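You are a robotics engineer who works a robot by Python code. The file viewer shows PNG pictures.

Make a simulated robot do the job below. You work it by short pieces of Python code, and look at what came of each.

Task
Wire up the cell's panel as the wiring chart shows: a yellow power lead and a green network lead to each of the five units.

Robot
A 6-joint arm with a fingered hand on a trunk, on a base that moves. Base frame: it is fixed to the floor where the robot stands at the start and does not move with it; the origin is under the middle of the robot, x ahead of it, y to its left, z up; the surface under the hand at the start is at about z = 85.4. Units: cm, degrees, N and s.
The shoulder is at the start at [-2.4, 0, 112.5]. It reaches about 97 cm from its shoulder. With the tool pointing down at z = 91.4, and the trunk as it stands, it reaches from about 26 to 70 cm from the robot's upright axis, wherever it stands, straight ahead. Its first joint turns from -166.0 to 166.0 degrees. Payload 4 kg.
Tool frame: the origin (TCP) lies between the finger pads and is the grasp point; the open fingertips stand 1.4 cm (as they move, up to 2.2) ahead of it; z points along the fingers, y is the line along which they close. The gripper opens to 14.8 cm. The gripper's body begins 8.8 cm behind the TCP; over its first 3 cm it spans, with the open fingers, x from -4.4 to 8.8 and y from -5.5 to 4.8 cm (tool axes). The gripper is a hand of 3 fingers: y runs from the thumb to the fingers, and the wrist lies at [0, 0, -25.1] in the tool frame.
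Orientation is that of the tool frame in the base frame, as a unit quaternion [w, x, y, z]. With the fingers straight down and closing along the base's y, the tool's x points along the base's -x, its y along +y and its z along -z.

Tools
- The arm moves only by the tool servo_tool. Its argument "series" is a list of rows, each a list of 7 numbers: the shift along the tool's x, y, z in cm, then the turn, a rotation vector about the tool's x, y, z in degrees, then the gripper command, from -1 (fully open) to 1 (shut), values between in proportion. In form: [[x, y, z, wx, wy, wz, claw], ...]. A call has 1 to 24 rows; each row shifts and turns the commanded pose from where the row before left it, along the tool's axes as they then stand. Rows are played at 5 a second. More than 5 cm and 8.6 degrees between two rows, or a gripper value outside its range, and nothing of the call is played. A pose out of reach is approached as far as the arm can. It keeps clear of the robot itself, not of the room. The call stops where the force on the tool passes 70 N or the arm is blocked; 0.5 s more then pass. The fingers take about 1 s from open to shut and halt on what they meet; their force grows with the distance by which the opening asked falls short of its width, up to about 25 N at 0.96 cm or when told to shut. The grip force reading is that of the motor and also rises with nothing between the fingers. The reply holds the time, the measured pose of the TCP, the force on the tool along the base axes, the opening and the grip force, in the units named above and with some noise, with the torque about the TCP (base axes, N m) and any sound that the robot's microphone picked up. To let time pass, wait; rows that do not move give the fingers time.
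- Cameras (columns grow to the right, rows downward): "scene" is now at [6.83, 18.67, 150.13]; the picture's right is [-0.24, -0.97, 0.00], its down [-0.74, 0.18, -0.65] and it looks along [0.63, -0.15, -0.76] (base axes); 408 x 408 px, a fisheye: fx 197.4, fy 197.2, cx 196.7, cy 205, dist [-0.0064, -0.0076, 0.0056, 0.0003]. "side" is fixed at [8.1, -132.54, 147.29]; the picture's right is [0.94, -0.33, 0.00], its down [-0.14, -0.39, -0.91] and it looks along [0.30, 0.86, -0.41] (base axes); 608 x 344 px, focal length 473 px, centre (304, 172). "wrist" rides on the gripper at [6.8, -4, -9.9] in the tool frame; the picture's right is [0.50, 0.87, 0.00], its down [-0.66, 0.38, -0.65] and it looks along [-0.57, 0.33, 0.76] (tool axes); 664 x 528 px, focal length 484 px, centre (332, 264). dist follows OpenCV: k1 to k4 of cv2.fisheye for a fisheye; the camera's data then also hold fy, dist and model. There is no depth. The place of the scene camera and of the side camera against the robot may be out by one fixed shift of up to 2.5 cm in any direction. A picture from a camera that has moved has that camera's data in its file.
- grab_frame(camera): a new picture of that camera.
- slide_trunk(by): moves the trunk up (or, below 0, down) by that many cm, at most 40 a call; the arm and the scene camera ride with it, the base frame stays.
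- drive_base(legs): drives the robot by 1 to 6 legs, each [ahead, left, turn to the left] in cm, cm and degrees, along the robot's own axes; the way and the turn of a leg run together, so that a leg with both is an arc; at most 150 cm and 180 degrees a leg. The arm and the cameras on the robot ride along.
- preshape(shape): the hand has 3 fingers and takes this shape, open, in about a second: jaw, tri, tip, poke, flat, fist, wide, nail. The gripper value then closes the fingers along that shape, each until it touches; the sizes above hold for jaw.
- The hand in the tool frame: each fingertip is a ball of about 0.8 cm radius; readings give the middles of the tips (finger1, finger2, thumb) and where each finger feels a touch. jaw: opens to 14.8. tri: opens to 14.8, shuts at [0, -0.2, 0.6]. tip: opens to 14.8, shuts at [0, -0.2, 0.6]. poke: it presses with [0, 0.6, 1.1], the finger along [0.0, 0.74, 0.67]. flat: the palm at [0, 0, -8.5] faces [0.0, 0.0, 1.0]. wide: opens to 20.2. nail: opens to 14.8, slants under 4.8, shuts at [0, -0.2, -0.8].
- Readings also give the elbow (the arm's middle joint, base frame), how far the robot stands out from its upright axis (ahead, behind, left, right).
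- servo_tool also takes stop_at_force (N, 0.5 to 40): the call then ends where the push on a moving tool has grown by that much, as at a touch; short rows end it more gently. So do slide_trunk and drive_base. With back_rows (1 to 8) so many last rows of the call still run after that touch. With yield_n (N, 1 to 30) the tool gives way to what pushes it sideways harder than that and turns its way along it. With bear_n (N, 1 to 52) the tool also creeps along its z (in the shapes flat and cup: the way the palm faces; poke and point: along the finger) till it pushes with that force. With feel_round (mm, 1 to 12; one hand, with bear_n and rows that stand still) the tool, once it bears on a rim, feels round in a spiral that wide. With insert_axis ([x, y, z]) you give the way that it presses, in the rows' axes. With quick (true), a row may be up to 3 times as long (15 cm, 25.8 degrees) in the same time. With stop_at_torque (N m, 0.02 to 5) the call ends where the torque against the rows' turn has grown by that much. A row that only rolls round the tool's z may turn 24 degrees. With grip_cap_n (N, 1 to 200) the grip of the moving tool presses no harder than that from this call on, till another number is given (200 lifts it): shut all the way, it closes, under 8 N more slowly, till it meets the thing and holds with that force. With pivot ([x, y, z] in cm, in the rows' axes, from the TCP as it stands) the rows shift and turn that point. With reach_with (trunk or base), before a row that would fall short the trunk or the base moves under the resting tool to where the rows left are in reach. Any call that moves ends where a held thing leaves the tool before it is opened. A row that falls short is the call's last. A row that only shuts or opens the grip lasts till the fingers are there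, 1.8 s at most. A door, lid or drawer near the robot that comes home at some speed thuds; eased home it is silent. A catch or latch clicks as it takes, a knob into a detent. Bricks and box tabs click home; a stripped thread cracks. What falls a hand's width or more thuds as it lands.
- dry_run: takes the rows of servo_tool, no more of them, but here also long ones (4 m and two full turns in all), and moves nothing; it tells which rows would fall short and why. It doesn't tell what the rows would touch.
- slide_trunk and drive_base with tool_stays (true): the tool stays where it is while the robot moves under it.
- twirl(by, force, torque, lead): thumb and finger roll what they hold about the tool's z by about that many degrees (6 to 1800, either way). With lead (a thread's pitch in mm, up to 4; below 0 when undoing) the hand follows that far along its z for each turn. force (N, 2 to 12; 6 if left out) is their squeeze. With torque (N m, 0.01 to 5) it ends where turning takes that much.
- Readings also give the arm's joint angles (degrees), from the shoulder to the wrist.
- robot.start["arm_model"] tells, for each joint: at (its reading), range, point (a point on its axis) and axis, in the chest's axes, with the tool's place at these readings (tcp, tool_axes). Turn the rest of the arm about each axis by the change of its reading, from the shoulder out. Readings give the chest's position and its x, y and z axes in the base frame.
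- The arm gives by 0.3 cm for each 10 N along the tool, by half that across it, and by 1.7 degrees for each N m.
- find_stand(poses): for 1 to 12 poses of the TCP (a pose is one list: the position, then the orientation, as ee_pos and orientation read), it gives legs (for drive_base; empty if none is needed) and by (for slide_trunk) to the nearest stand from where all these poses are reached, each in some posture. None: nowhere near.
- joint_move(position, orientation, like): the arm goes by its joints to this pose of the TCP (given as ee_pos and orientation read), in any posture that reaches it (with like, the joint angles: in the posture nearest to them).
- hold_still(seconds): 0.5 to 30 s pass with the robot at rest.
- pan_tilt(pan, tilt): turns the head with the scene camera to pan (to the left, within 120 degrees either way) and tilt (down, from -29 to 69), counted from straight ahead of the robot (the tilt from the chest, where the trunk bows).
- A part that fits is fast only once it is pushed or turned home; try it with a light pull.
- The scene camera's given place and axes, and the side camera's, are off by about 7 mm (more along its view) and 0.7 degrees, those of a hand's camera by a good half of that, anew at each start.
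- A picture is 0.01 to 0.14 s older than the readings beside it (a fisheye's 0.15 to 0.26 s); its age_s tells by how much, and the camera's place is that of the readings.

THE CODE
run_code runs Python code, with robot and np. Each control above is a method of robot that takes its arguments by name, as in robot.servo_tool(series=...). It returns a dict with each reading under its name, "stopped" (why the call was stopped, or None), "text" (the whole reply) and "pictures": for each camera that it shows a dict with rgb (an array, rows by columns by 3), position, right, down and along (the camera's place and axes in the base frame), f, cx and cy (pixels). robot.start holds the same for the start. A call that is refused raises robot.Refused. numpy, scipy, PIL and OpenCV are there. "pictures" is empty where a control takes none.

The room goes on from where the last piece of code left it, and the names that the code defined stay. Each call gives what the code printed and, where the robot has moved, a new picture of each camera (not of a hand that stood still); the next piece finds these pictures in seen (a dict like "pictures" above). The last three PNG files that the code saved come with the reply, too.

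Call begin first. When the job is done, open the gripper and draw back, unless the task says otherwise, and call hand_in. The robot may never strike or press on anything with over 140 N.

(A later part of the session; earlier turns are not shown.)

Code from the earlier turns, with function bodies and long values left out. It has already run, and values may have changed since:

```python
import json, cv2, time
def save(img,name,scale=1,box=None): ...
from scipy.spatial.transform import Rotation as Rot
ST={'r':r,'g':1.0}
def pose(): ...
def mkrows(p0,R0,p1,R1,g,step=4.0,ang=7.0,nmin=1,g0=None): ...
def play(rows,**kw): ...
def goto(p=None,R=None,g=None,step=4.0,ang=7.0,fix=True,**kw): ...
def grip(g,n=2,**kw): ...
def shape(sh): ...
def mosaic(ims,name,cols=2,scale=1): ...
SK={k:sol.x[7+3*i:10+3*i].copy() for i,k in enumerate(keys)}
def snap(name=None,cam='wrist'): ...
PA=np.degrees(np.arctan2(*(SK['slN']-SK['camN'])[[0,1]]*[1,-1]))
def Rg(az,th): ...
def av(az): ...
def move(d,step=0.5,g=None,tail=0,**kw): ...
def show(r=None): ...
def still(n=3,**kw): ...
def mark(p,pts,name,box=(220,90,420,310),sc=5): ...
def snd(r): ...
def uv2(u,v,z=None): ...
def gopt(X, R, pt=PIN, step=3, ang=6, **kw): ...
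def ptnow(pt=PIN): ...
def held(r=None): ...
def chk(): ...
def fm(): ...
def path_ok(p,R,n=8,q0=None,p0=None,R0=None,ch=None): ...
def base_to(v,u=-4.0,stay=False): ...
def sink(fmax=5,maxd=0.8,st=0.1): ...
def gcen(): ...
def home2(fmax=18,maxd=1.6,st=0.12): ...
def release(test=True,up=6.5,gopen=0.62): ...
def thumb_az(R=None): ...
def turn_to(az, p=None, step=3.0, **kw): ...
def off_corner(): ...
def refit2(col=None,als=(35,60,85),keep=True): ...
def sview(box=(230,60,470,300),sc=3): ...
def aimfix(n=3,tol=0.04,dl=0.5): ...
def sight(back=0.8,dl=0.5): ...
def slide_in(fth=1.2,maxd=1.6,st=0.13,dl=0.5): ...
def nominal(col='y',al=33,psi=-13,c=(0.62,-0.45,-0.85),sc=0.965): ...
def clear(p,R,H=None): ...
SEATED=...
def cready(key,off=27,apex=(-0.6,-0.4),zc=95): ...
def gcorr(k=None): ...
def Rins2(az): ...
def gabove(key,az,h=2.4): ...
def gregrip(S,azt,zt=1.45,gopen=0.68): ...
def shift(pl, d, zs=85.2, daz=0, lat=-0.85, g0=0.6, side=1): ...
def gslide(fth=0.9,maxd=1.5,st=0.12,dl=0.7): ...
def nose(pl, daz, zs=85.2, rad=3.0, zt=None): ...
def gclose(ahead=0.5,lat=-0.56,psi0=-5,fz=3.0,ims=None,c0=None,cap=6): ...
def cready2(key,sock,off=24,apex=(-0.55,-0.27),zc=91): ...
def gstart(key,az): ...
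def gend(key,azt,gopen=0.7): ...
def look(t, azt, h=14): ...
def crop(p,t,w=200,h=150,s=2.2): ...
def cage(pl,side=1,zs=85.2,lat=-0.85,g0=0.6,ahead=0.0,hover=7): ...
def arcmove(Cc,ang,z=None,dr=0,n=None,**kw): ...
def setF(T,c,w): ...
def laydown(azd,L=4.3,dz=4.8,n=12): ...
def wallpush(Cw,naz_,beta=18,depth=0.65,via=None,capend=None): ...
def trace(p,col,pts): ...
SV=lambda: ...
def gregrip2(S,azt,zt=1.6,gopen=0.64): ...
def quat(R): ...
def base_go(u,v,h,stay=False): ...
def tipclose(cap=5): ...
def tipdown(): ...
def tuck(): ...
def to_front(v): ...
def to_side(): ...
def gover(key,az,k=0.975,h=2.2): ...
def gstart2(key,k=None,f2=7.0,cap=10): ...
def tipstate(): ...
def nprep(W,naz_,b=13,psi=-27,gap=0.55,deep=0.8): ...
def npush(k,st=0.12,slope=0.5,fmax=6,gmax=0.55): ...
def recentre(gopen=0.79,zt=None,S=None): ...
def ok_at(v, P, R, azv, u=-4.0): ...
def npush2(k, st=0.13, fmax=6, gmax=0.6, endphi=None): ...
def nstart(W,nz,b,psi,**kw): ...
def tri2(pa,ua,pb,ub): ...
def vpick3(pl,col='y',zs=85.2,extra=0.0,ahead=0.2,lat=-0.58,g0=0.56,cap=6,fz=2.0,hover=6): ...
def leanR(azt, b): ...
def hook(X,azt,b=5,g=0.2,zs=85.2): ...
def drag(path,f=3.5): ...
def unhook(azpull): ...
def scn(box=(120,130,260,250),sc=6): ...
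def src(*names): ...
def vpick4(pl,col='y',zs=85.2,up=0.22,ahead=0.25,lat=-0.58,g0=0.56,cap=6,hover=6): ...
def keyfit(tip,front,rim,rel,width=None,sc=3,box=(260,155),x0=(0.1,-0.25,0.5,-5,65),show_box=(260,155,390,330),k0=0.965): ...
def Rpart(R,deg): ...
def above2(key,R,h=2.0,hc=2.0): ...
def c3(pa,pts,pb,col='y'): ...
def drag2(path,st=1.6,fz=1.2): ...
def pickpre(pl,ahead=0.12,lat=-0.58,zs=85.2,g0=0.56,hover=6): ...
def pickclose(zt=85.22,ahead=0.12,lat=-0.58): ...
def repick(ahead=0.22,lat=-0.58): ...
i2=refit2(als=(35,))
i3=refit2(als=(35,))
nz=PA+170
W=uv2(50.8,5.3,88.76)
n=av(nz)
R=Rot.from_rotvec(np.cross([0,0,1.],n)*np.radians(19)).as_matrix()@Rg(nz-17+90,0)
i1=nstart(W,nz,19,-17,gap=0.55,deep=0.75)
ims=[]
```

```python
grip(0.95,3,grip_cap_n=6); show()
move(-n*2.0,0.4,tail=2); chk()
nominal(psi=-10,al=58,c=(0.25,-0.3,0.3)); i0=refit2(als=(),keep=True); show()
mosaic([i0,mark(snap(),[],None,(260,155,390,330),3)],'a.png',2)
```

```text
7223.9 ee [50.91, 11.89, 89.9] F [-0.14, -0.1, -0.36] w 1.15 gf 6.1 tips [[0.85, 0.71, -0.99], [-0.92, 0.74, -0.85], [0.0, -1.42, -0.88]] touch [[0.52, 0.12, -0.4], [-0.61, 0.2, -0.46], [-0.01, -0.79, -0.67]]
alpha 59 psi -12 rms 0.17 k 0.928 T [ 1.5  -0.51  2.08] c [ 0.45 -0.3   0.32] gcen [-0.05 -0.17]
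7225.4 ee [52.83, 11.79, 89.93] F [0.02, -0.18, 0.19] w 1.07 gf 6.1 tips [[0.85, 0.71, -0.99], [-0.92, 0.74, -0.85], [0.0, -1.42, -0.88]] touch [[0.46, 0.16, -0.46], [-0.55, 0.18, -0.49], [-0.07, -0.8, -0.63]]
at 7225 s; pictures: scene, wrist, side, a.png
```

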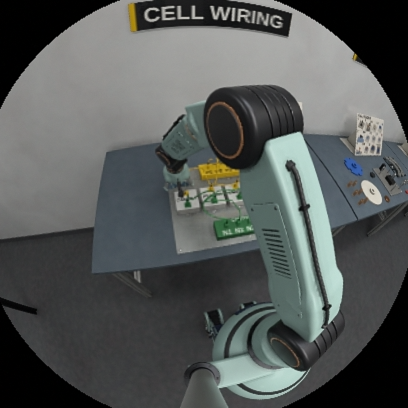

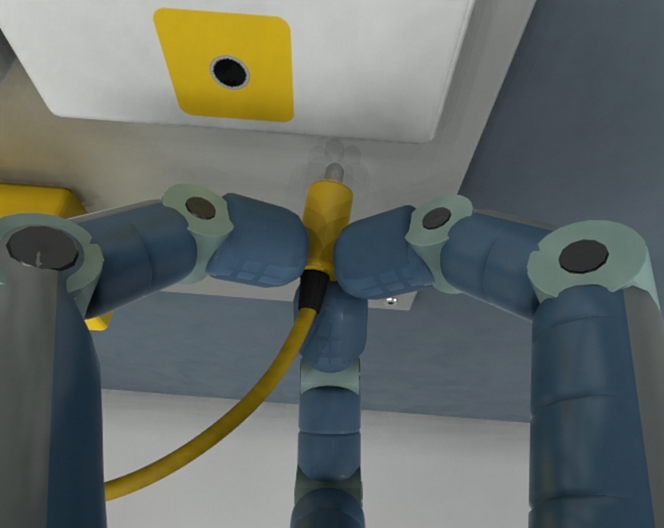

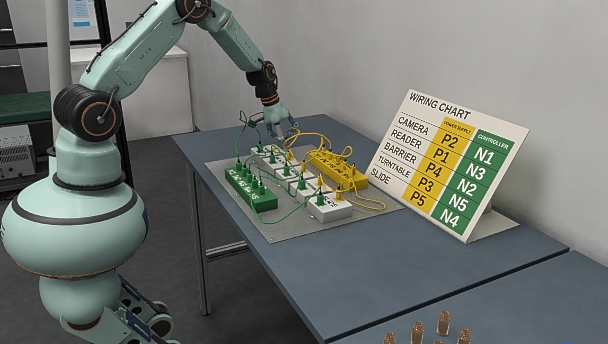

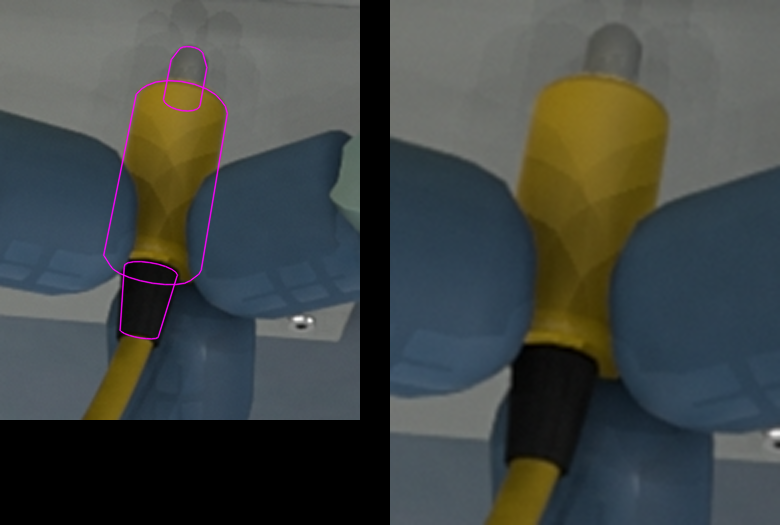

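```python
move([0,0,2.8],0.5,tail=1); chk()
R=Rpart(Rg(PA+226,0),21); T=ST['T']; p=SK['camP']+[0,0,1.6]-R@T; print(path_ok(p,R)[0],clear(p,R),clear(p-[0,0,2.6],R))
gopt(uv2(52.3,4.5,90.4),R,T,step=0.6,ang=4); chk(); still(2)
i0=refit2(als=(),keep=True); R=Rpart(Rg(PA+226,0),21)
i1=above2('camP',R,h=1.6,hc=1.6); show()
sight(); i2=aimfix(); mosaic([i0,i1,i2],'a.png',3); save(sview((200,70,400,220),5),'b.png')
```

```text
26.617013398933956 (np.float64(3.090766588787545), 'camN_21') (np.float64(1.0592945715005926), 'cam3')
alpha 58 psi -13 rms 0.19 k 0.916 T [ 1.59 -0.58  1.97] c [ 0.53 -0.34  0.24] gcen [-0.05 -0.17]
socket off [ 0.06  0.06 -0.  ]
7232.6 ee [49.12, 9.03, 93.03] F [-0.51, -0.03, -0.39] w 1.01 gf 5.5 tips [[0.85, 0.71, -0.99], [-0.74, 0.71, -0.91], [0.0, -1.42, -0.88]] touch [[0.45, 0.18, -0.38], [-0.53, 0.19, -0.51], [0.05, -0.88, -0.61]]
goto err 0.3042282356086376 0.1578263363232423
aim err [0.01 0.09] fit 0.24
aim err [ 0.11 -0.04] fit 0.22
aim err [ 0.01 -0.04] fit 0.21
at 7237 s; pictures: scene, wrist, side, a.png, b.png
```

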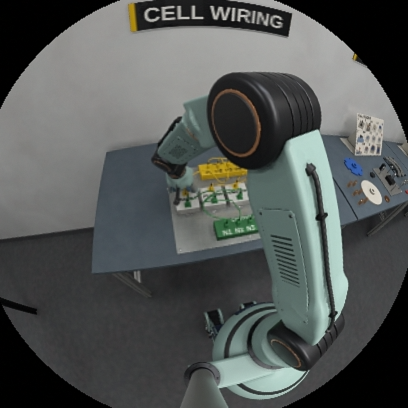

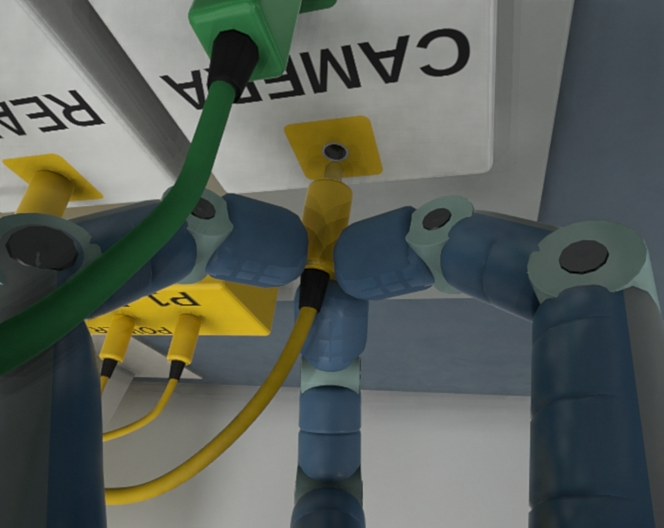

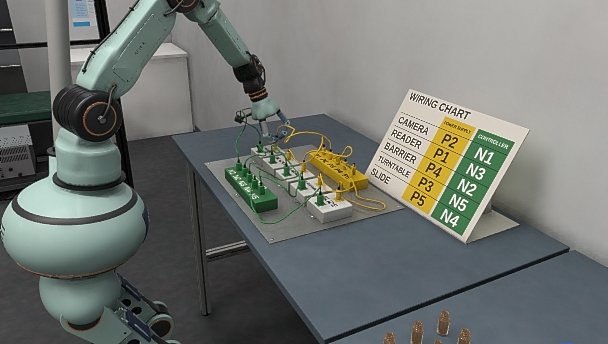

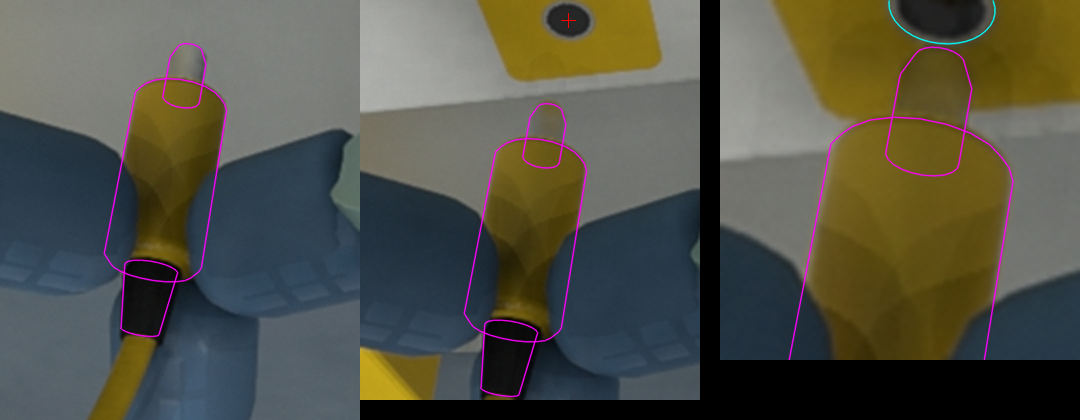

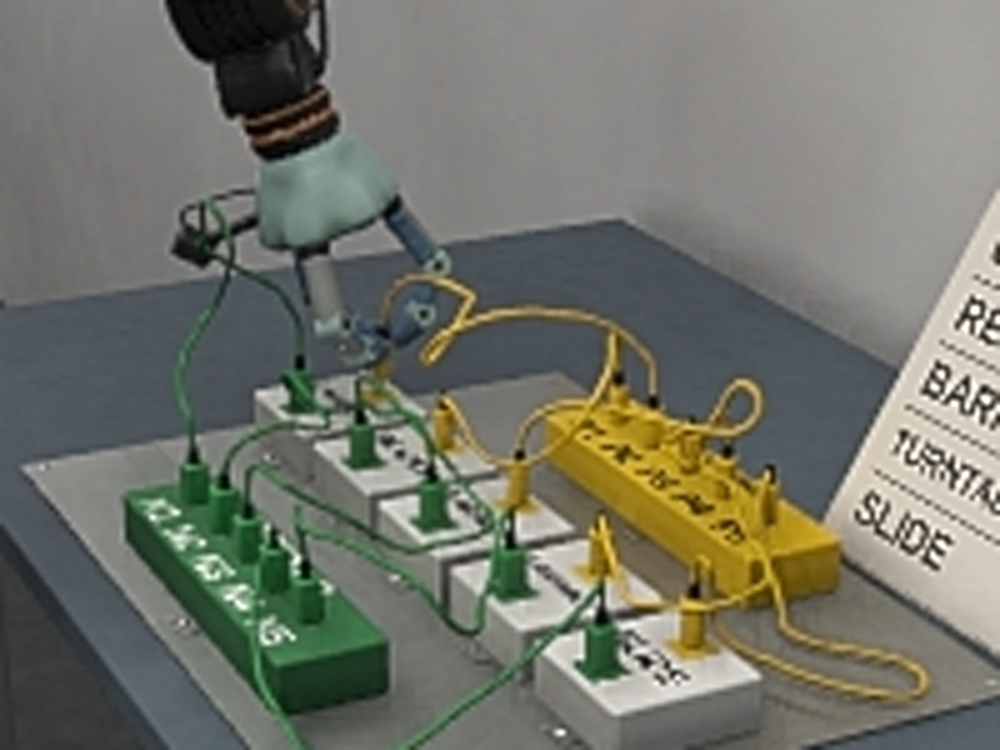

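```python
move(-ST['d']*0.3,0.3,tail=2)
i0=slide_in(fth=1.1,maxd=1.9); i1=sink(3.5,maxd=0.7); mosaic([i0,i1],'a.png',2); print(gcen())
```

```text
0.31 [-0.8 -0.1  2.2]
0.16 [-0.3 -0.5  3.7]
7241.9 ee [48.88, 9.17, 91.36] F [-0.01, -0.27, 3.37] w 0.91 gf 6.4 tips [[0.91, 0.63, -0.98], [-0.91, 0.7, -0.79], [-0.02, -1.38, -0.77]] touch [[0.5, 0.11, -0.36], [-0.55, 0.21, -0.51], [0.09, -0.83, -0.34]]
(array([-0.03, -0.15]), np.float64(1.2255335587591183))
at 7242 s; pictures: scene, wrist, side, a.png
```

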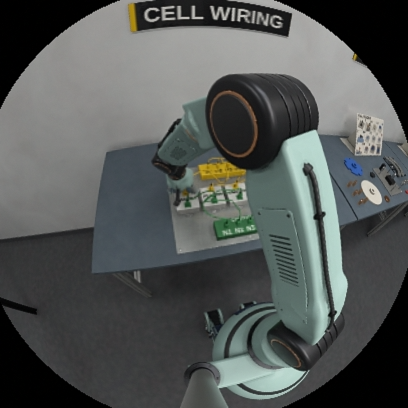

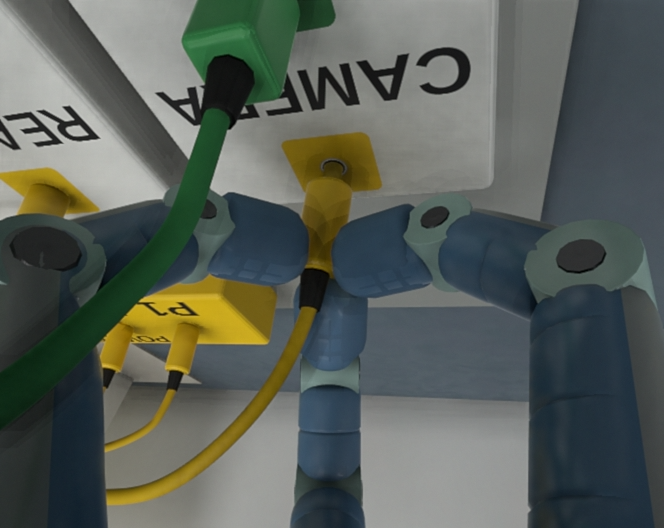

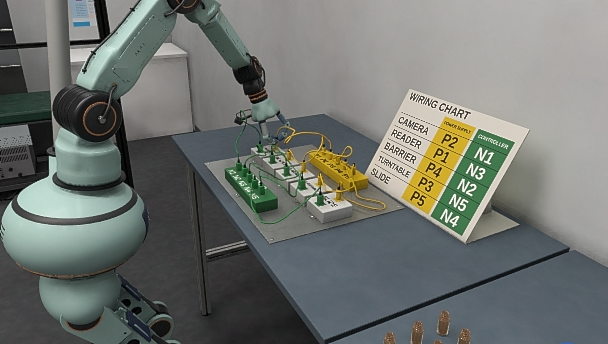

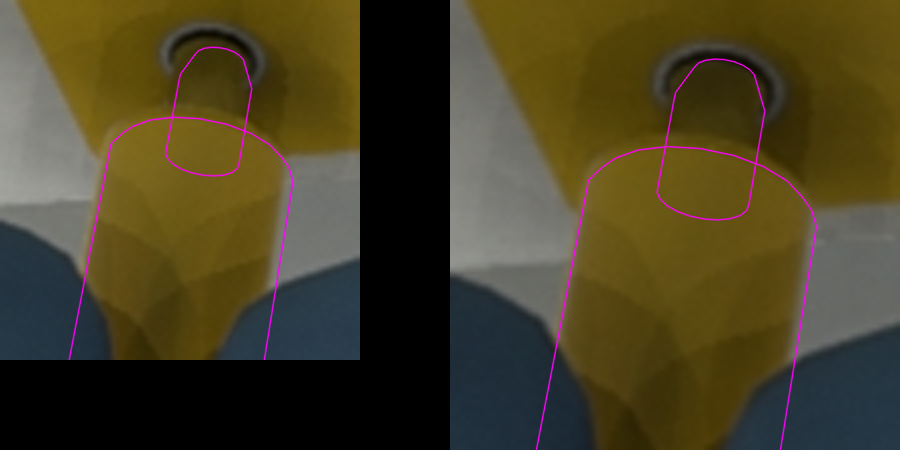

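```python
G=np.array([0.0,-0.17,-0.5]); S=np.array(ST['c']); print(ptnow(G)-S)
p0,R0=pose(); G0=ptnow(G); Rv=Rg(thumb_az(),0); rv=Rot.from_matrix(Rv@R0.T).as_rotvec(); z=G0[2]; ims=[]
for k in range(1,6):
    Rk=Rot.from_rotvec(rv*0.5*k/5).as_matrix()@R0; X=G0+(np.r_[S[:2],G0[2]]-G0)*min(1,k/3); X[2]=z
    pp,RR=pose(); play(mkrows(pp,RR,X-Rk@G,Rk,ST['g'],0.15,2)+[[0,0,0,0,0,0,ST['g']]]*3); f=fm()-ST['f0']; print(k,np.round(f,1),np.round(ptnow(G)-S,2),gcen()[0],ST['r']['touch'] and [t is not None for t in ST['r']['touch']])
    chk(); z-=np.clip((4.0-f[2])*0.03,-0.05,0.08)
    if k in(2,5): ims.append(mark(snap(),[],None,(260,145,390,330),3))
    if np.linalg.norm(f[:2])>3: break
show(); mosaic(ims,'a.png',2)
```

```text
[0.2  0.07 3.05]
1 [-0.1 -1.2  4. ] [0.07 0.14 3.03] [-0.14 -0.2 ] [True, True, True]
2 [0.6 0.5 3.1] [ 0.04 -0.15  3.11] [-0.14 -0.2 ] [True, True, True]
3 [ 0.6 -1.7  3.8] [ 0.24 -0.01  3.05] [-0.14 -0.2 ] [True, True, True]
4 [ 1.4 -0.5  3.8] [0.06 0.03 3.13] [-0.15 -0.2 ] [True, True, True]
5 [ 1.9 -0.3  6.5] [-0.07 -0.01  2.88] [-0.18 -0.17] [True, True, True]
7247.6 ee [48.53, 9.12, 91.15] F [2.19, -0.08, 6.18] w 0.92 gf 5.7 tips [[0.75, 0.61, -0.94], [-0.99, 0.73, -0.93], [-0.02, -1.38, -0.77]] touch [[0.39, 0.09, -0.36], [-0.71, 0.21, -0.27], [-0.12, -0.85, -0.55]]
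at 7248 s; pictures: scene, wrist, side, a.png
```

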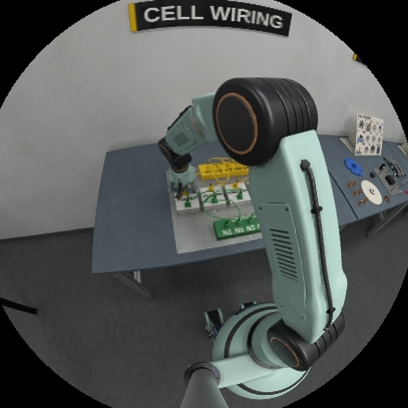

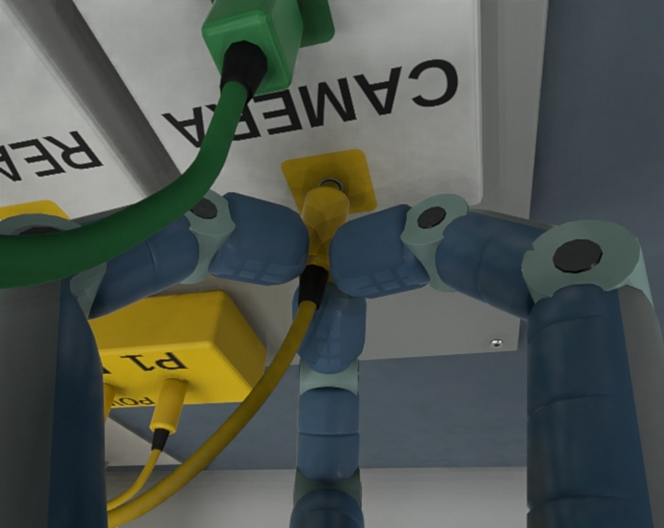

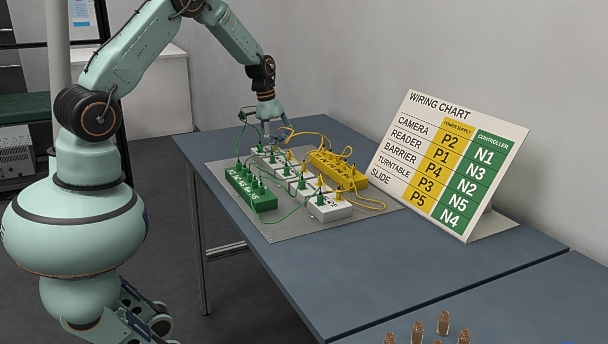

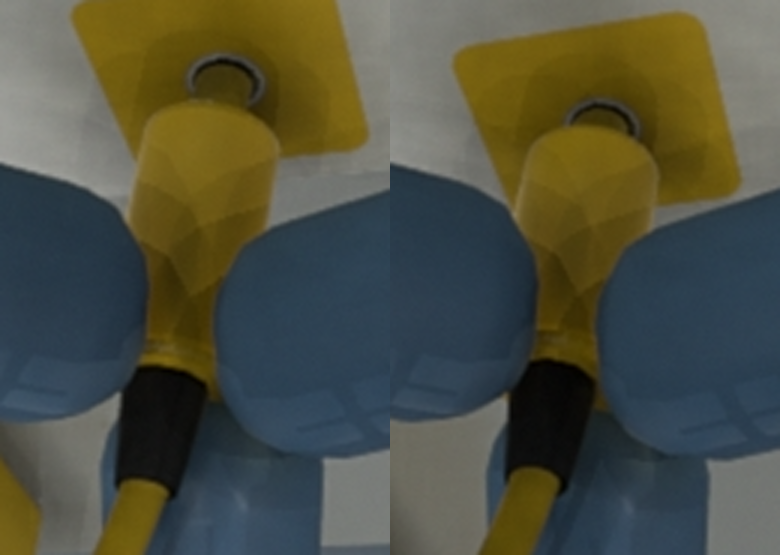

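```python
i1=sink(8,maxd=0.4); print(gcen(),ptnow(G)-S); save(mark(snap(),[],None,(260,145,390,330),3),'a.png')
```

```text
0.19 [ 1.5 -0.6  6.5]; 0.15 [0.7 0.1 8.2]
7249.4 ee [48.71, 8.9, 91.15] F [0.94, 0.26, 7.82] w 1.02 gf 6.2 tips [[0.75, 0.61, -0.94], [-0.99, 0.73, -0.93], [-0.06, -1.31, -0.78]] touch [[0.49, 0.11, -0.36], [-0.68, 0.25, -0.41], [-0.19, -0.77, -0.63]]
(array([-0.18, -0.13]), np.float64(1.1850767938169646)) [ 0.11 -0.23  2.88]
at 7249 s; pictures: scene, wrist, side, a.png
```

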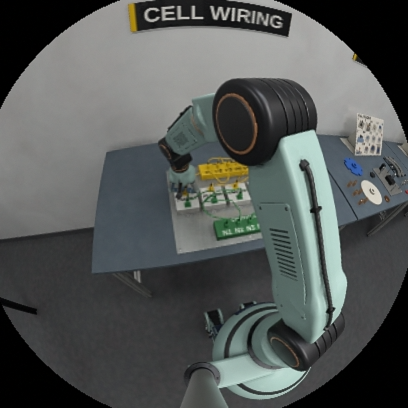

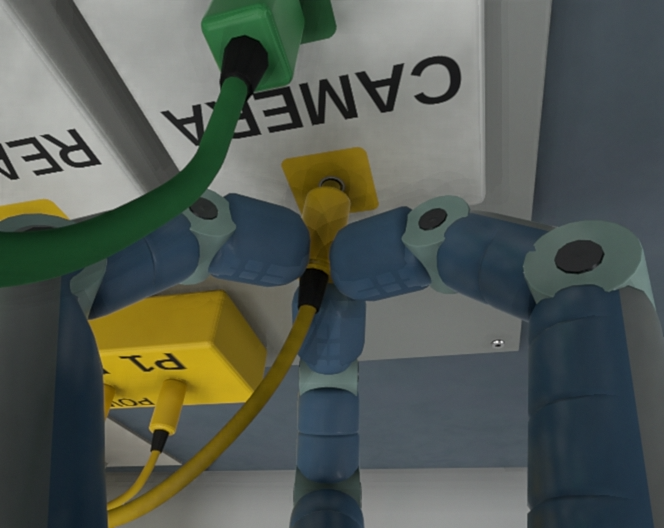

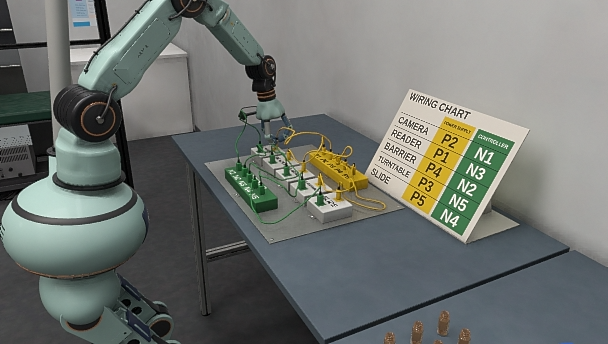

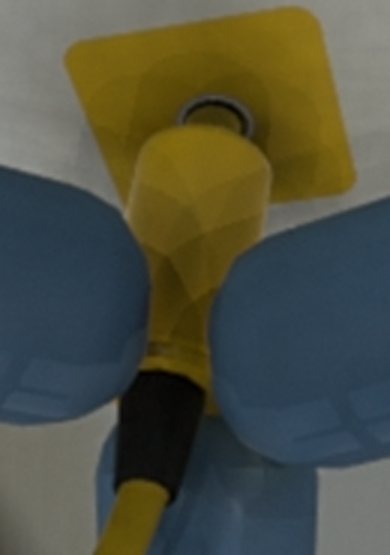

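```python
grip(1.0,3,grip_cap_n=14); show()
h=home2(fmax=16); print(h); save(mark(snap(),[],None,(260,145,390,330),3),'a.png')
```

```text
7250.2 ee [48.71, 8.89, 91.17] F [1.09, 0.36, 7.86] w 0.86 gf 14.0 tips [[0.75, 0.61, -0.94], [-0.99, 0.73, -0.93], [-0.06, -1.31, -0.78]] touch [[0.57, 0.07, -0.28], [-0.76, 0.21, -0.31], [-0.08, -0.78, -0.43]]
2.41 [ 0.8 -0.3  9.4] d0.1; 2.45 [ 0.6 -1.2 11.2] d0.1; 2.40 [ 0.9 -0.6 14.7] d0.1; 2.39 [ 0.3 -0.7 15.9] d0.1; 2.36 [ 0.  -1.  17.6] d0.1
7254.7 ee [48.72, 9.11, 91.12] F [0.04, -1.01, 17.61] w 0.95 gf 14.2 tips [[0.84, 0.65, -0.98], [-1.0, 0.64, -0.95], [-0.06, -1.31, -0.78]] touch [[0.48, 0.12, -0.23], [-0.68, 0.29, -0.39], [-0.05, -0.78, -0.23]]
False
at 7255 s; pictures: scene, wrist, side, a.png
```

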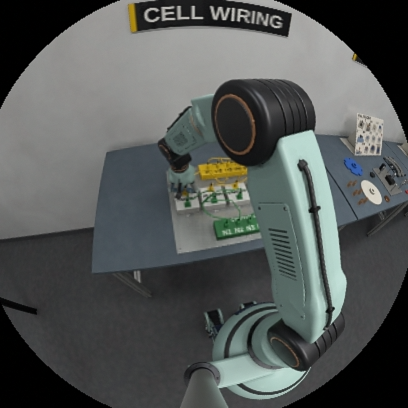

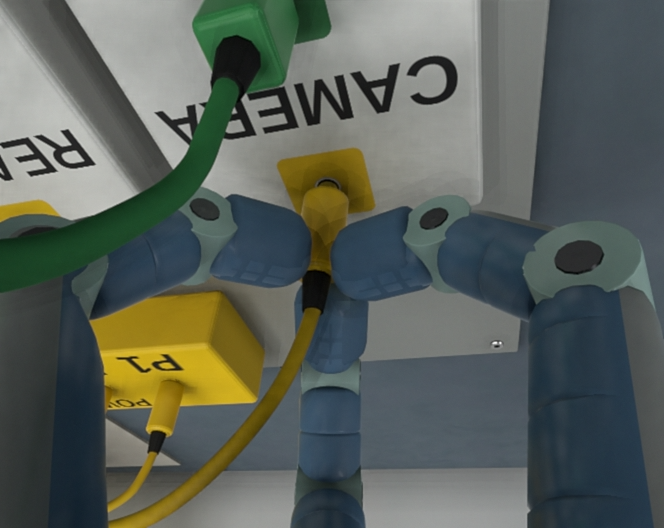

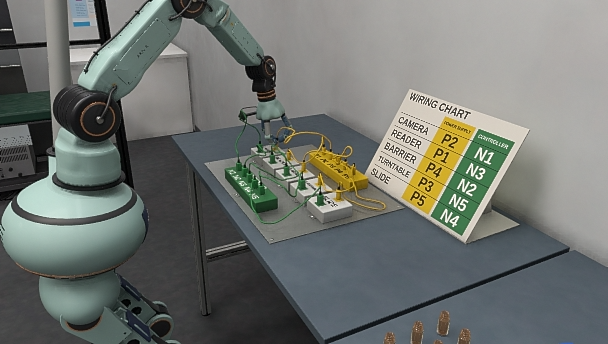

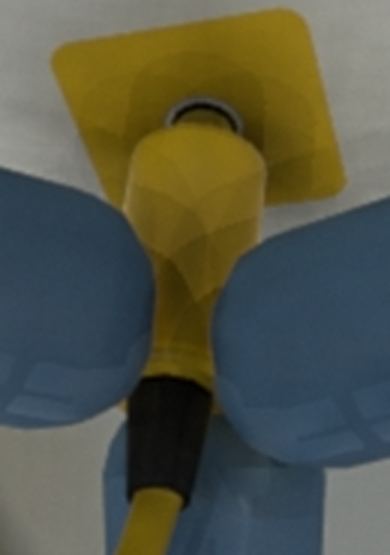

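```python
move([0,0,0.35],0.2,tail=3); print(fm())
nominal(psi=-15,al=75,c=(0.0,-0.2,0.6)); FRn=snap('n1')
im=mark(FRn,[(S,(255,0,0))]+[(S+[0,0,h],(0,255,255)) for h in(0.5,3.15,4.05)],None,(270,150,380,330),5); save(im,'a.png')
p0,R0=pose(); print('hole in tool',R0.T@(S-p0),'up in tool',R0.T@[0,0,1.]); show()
t=np.array(ST['r']['touch']); print((t@R0.T+p0)-S)
```

```text
[ 0.39 -0.07 10.08]
hole in tool [ 0.57 -0.34  2.33] up in tool [-0.18  0.04 -0.98]
7255.8 ee [48.69, 9.15, 91.17] F [0.39, -0.07, 10.08] w 0.84 gf 14.0 tips [[0.84, 0.65, -0.98], [-0.93, 0.68, -0.78], [-0.06, -1.31, -0.78]] touch [[0.53, 0.11, -0.27], [-0.7, 0.2, -0.33], [-0.1, -0.83, -0.35]]
[[-0.13  0.54  2.58]
 [ 0.89 -0.1   2.87]
 [-0.19 -0.59  2.74]]
at 7256 s; pictures: scene, wrist, side, a.png
```

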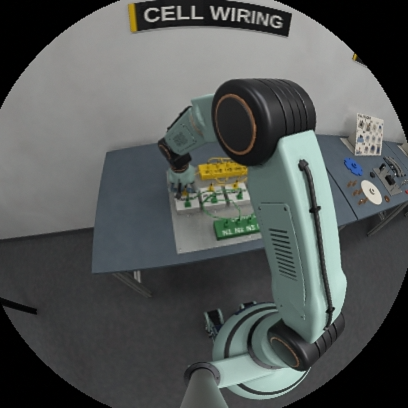

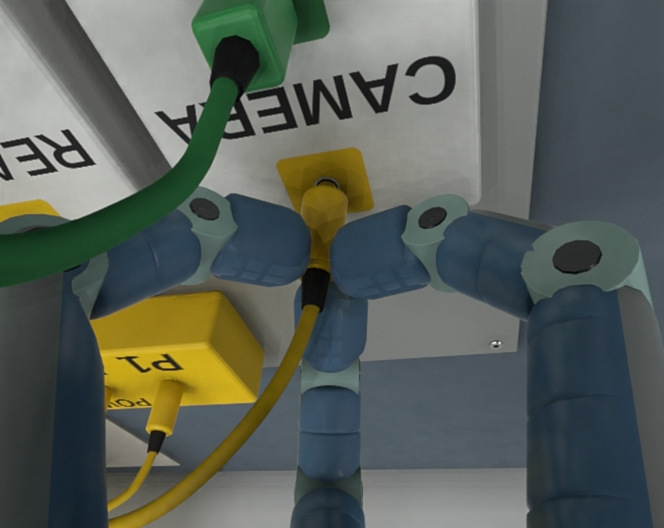

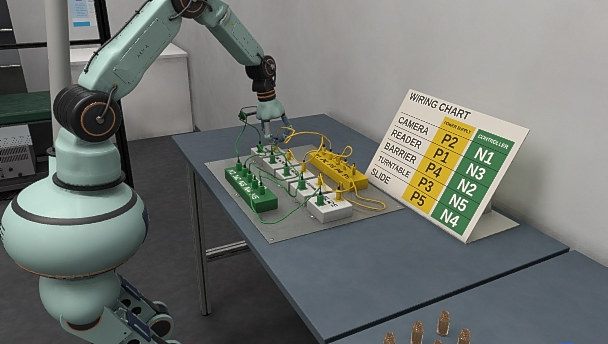

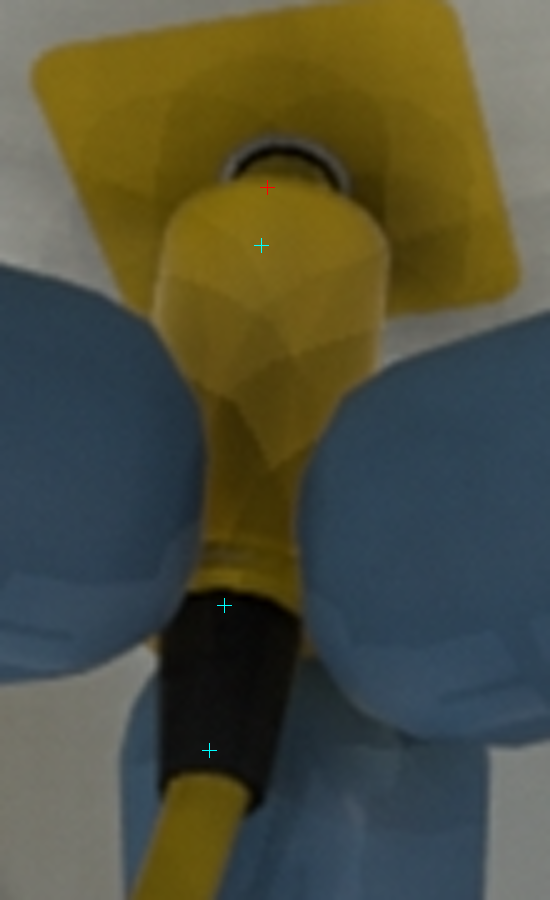

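```python
move([-0.2,0.17,0],0.1,tail=3); print(fm()); p0,R0=pose(); t=np.array(ST['r']['touch']); print((t@R0.T+p0).mean(0)-S)
out=[]; h=False
for i in range(10):
    r=move([0,0,-0.1],0.3,tail=3); f=fm(); sn=snd(r); h|=bool(sn); out.append('%.2f %s %s'%(r['ee_pos'][2]-88.76,np.round(f,1),sn or ''))
    if f[2]>17 or (h and f[2]>14) or not held() or np.linalg.norm(f[:2])>5: break
print('; '.join(out)); show(); save(mark(snap(),[(S,(255,0,0))],None,(270,150,380,330),4),'a.png')
```

```text
[ 2.85 -0.6   8.37]
[ 0.06 -0.02  2.66]
2.36 [ 2.4 -1.1 10.6] ; 2.13 [ 1.8 -0.8  9.2] ; 1.97 [ 2.1 -0.4  8.9] ['heard: snap']; 1.97 [ 0.3 -2.1 11. ] ; 1.96 [ 1.3 -2.2 11.6] ; 1.88 [ 1.7 -1.6 13.5] ; 1.86 [ 1.8 -2.6 15.9] 
7263.4 ee [48.49, 9.37, 90.62] F [1.84, -2.65, 15.87] w 0.94 gf 14.0 tips [[0.79, 0.61, -0.95], [-1.08, 0.72, -0.77], [0.02, -1.46, -0.78]] touch [[0.43, 0.11, -0.42], [-0.69, 0.21, -0.33], [-0.04, -0.73, -0.29]]
at 7263 s; pictures: scene, wrist, side, a.png
```

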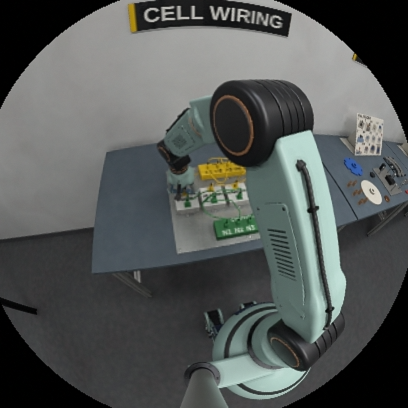

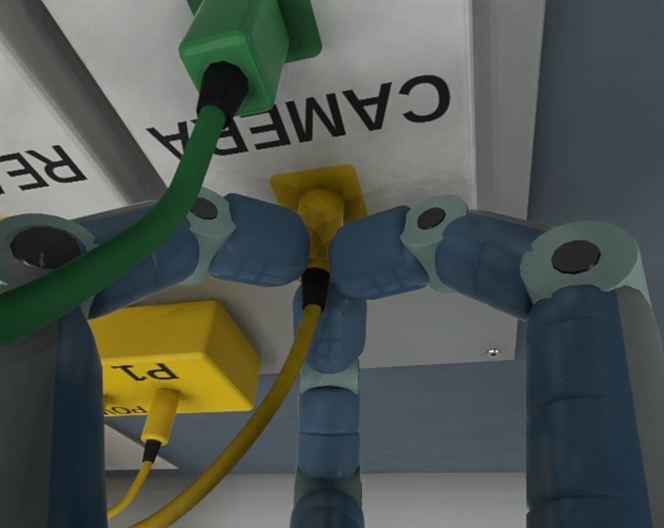

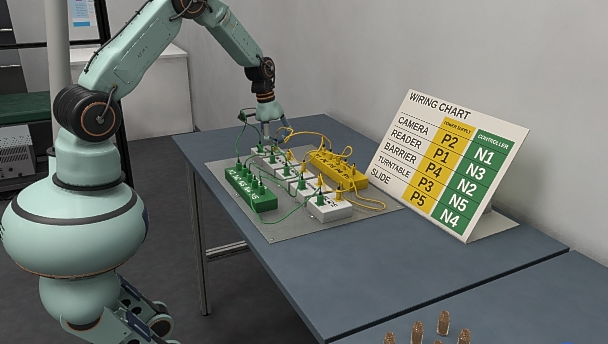

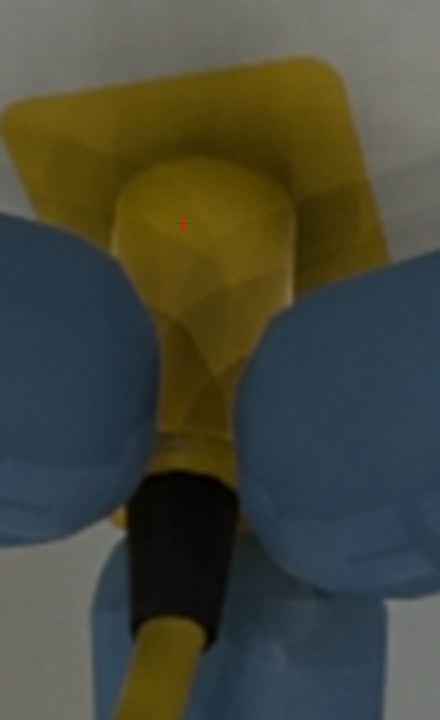

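```python
move([0.08,-0.12,0.1],0.1,tail=3); print(fm())
ok=release(up=4.5,gopen=0.7); print(ok); SEATED.append('camP')
grip(0.5,3); r=goto(pose()[0]+av(PA+60)*2+[0,0,8],Rg(thumb_az(),0),step=1.0,stop_at_force=2.5); print(r['stopped']); show()
save(sview((200,70,400,220),5),'b.png'); print(len(SEATED),SEATED)
```

```text
[-0.4   0.27 13.83]
pull 2.16 [-0.87  0.32 -5.13]
7276.5 ee [48.47, 9.21, 95.34] F [-0.06, -0.2, 0.11] w 2.16 gf 0.0 tips [[1.72, 1.01, -0.85], [-1.63, 0.86, -0.74], [-0.02, -1.9, -0.8]] touch None
True
goto err 0.3363546473949503 0.38811993870521666
None
7281.5 ee [49.55, 10.99, 103.42] F [0.0, 0.0, -0.4] w 3.66 gf 0.1 tips [[2.33, 1.27, -0.86], [-2.29, 1.3, -0.87], [0.01, -2.67, -0.79]] touch None
20 ['slP', 'P5', 'ttP', 'P3', 'ttN', 'N5', 'slN', 'N4', 'rdN', 'baN', 'N3', 'N2', 'N1', 'camN', 'baP', 'P4', 'P1', 'rdP', 'P2', 'camP']
at 7282 s; pictures: scene, wrist, side, b.png
```

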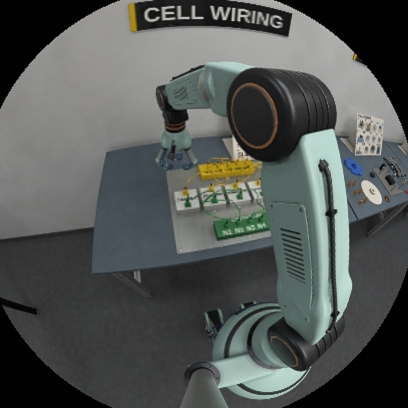

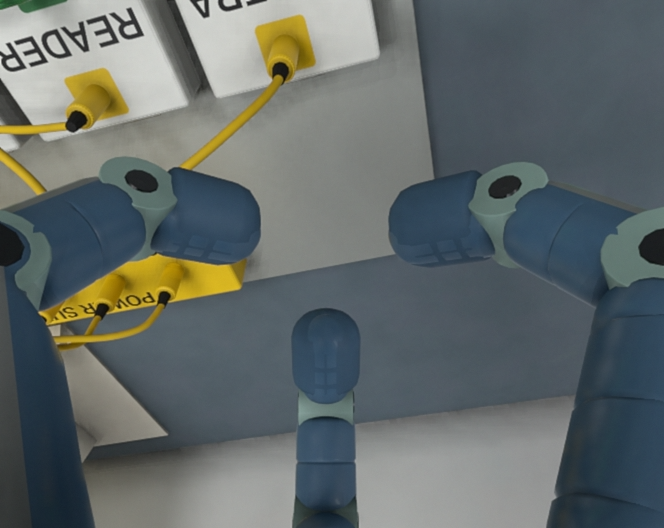

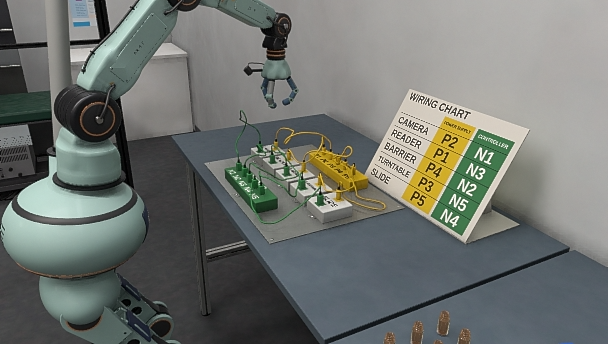

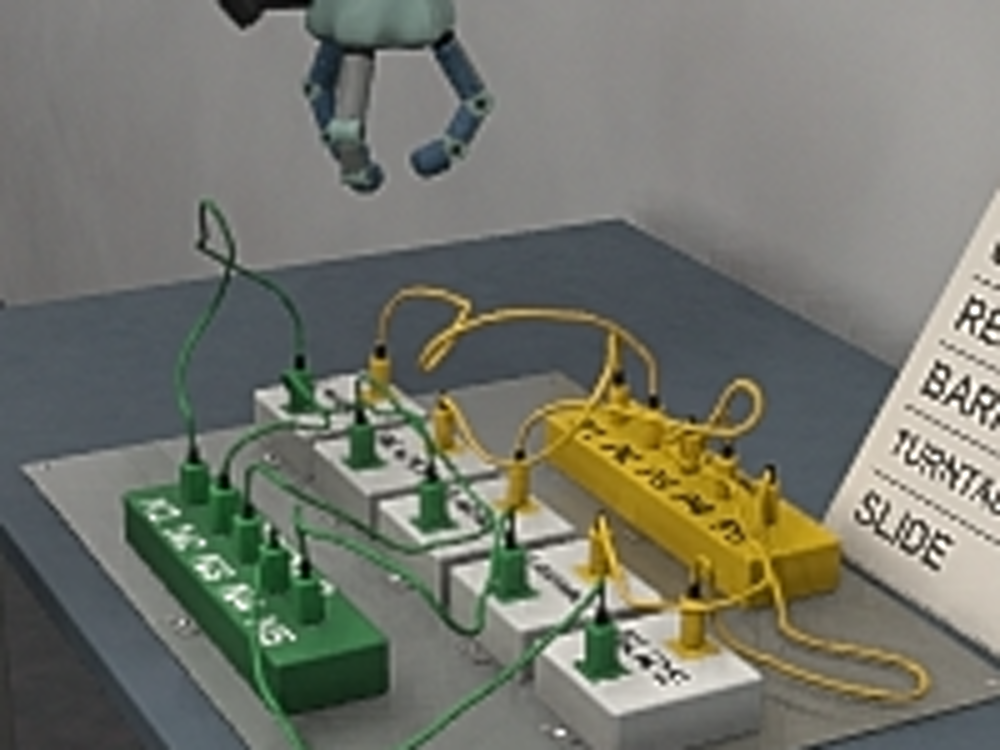

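```python
move([0,0,7],2.0); shape('jaw'); grip(-1.0,6)
V={}
base_to(-15,u=-4,stay=True)
for name,(u,v,az) in dict(f1=(50,2,240),f2=(50,-14,240),f3=(50,-30,240)).items():
    turn_to(PA+az,uv2(u,v,110),step=3); still(3); V[name]=snap()
show()
for k,nm in zip(('f1','f2','f3'),('a.png','b.png','c.png')): save(cv2.resize(V[k]['rgb'],None,fx=2,fy=2,interpolation=cv2.INTER_CUBIC),nm)
```

```text
base None [ -4.1  -15.23] 7.5 [49.43, 11.23, 110.43]
7292.5 ee [53.44, -23.02, 110.05] F [0.15, -0.31, 0.21] w 14.78 gf 0.0 tips [[7.06, 4.09, 0.6], [-7.15, 4.15, 0.62], [0.01, -8.22, 0.58]] touch None
at 7293 s; pictures: scene, wrist, side, a.png, b.png, c.png
```

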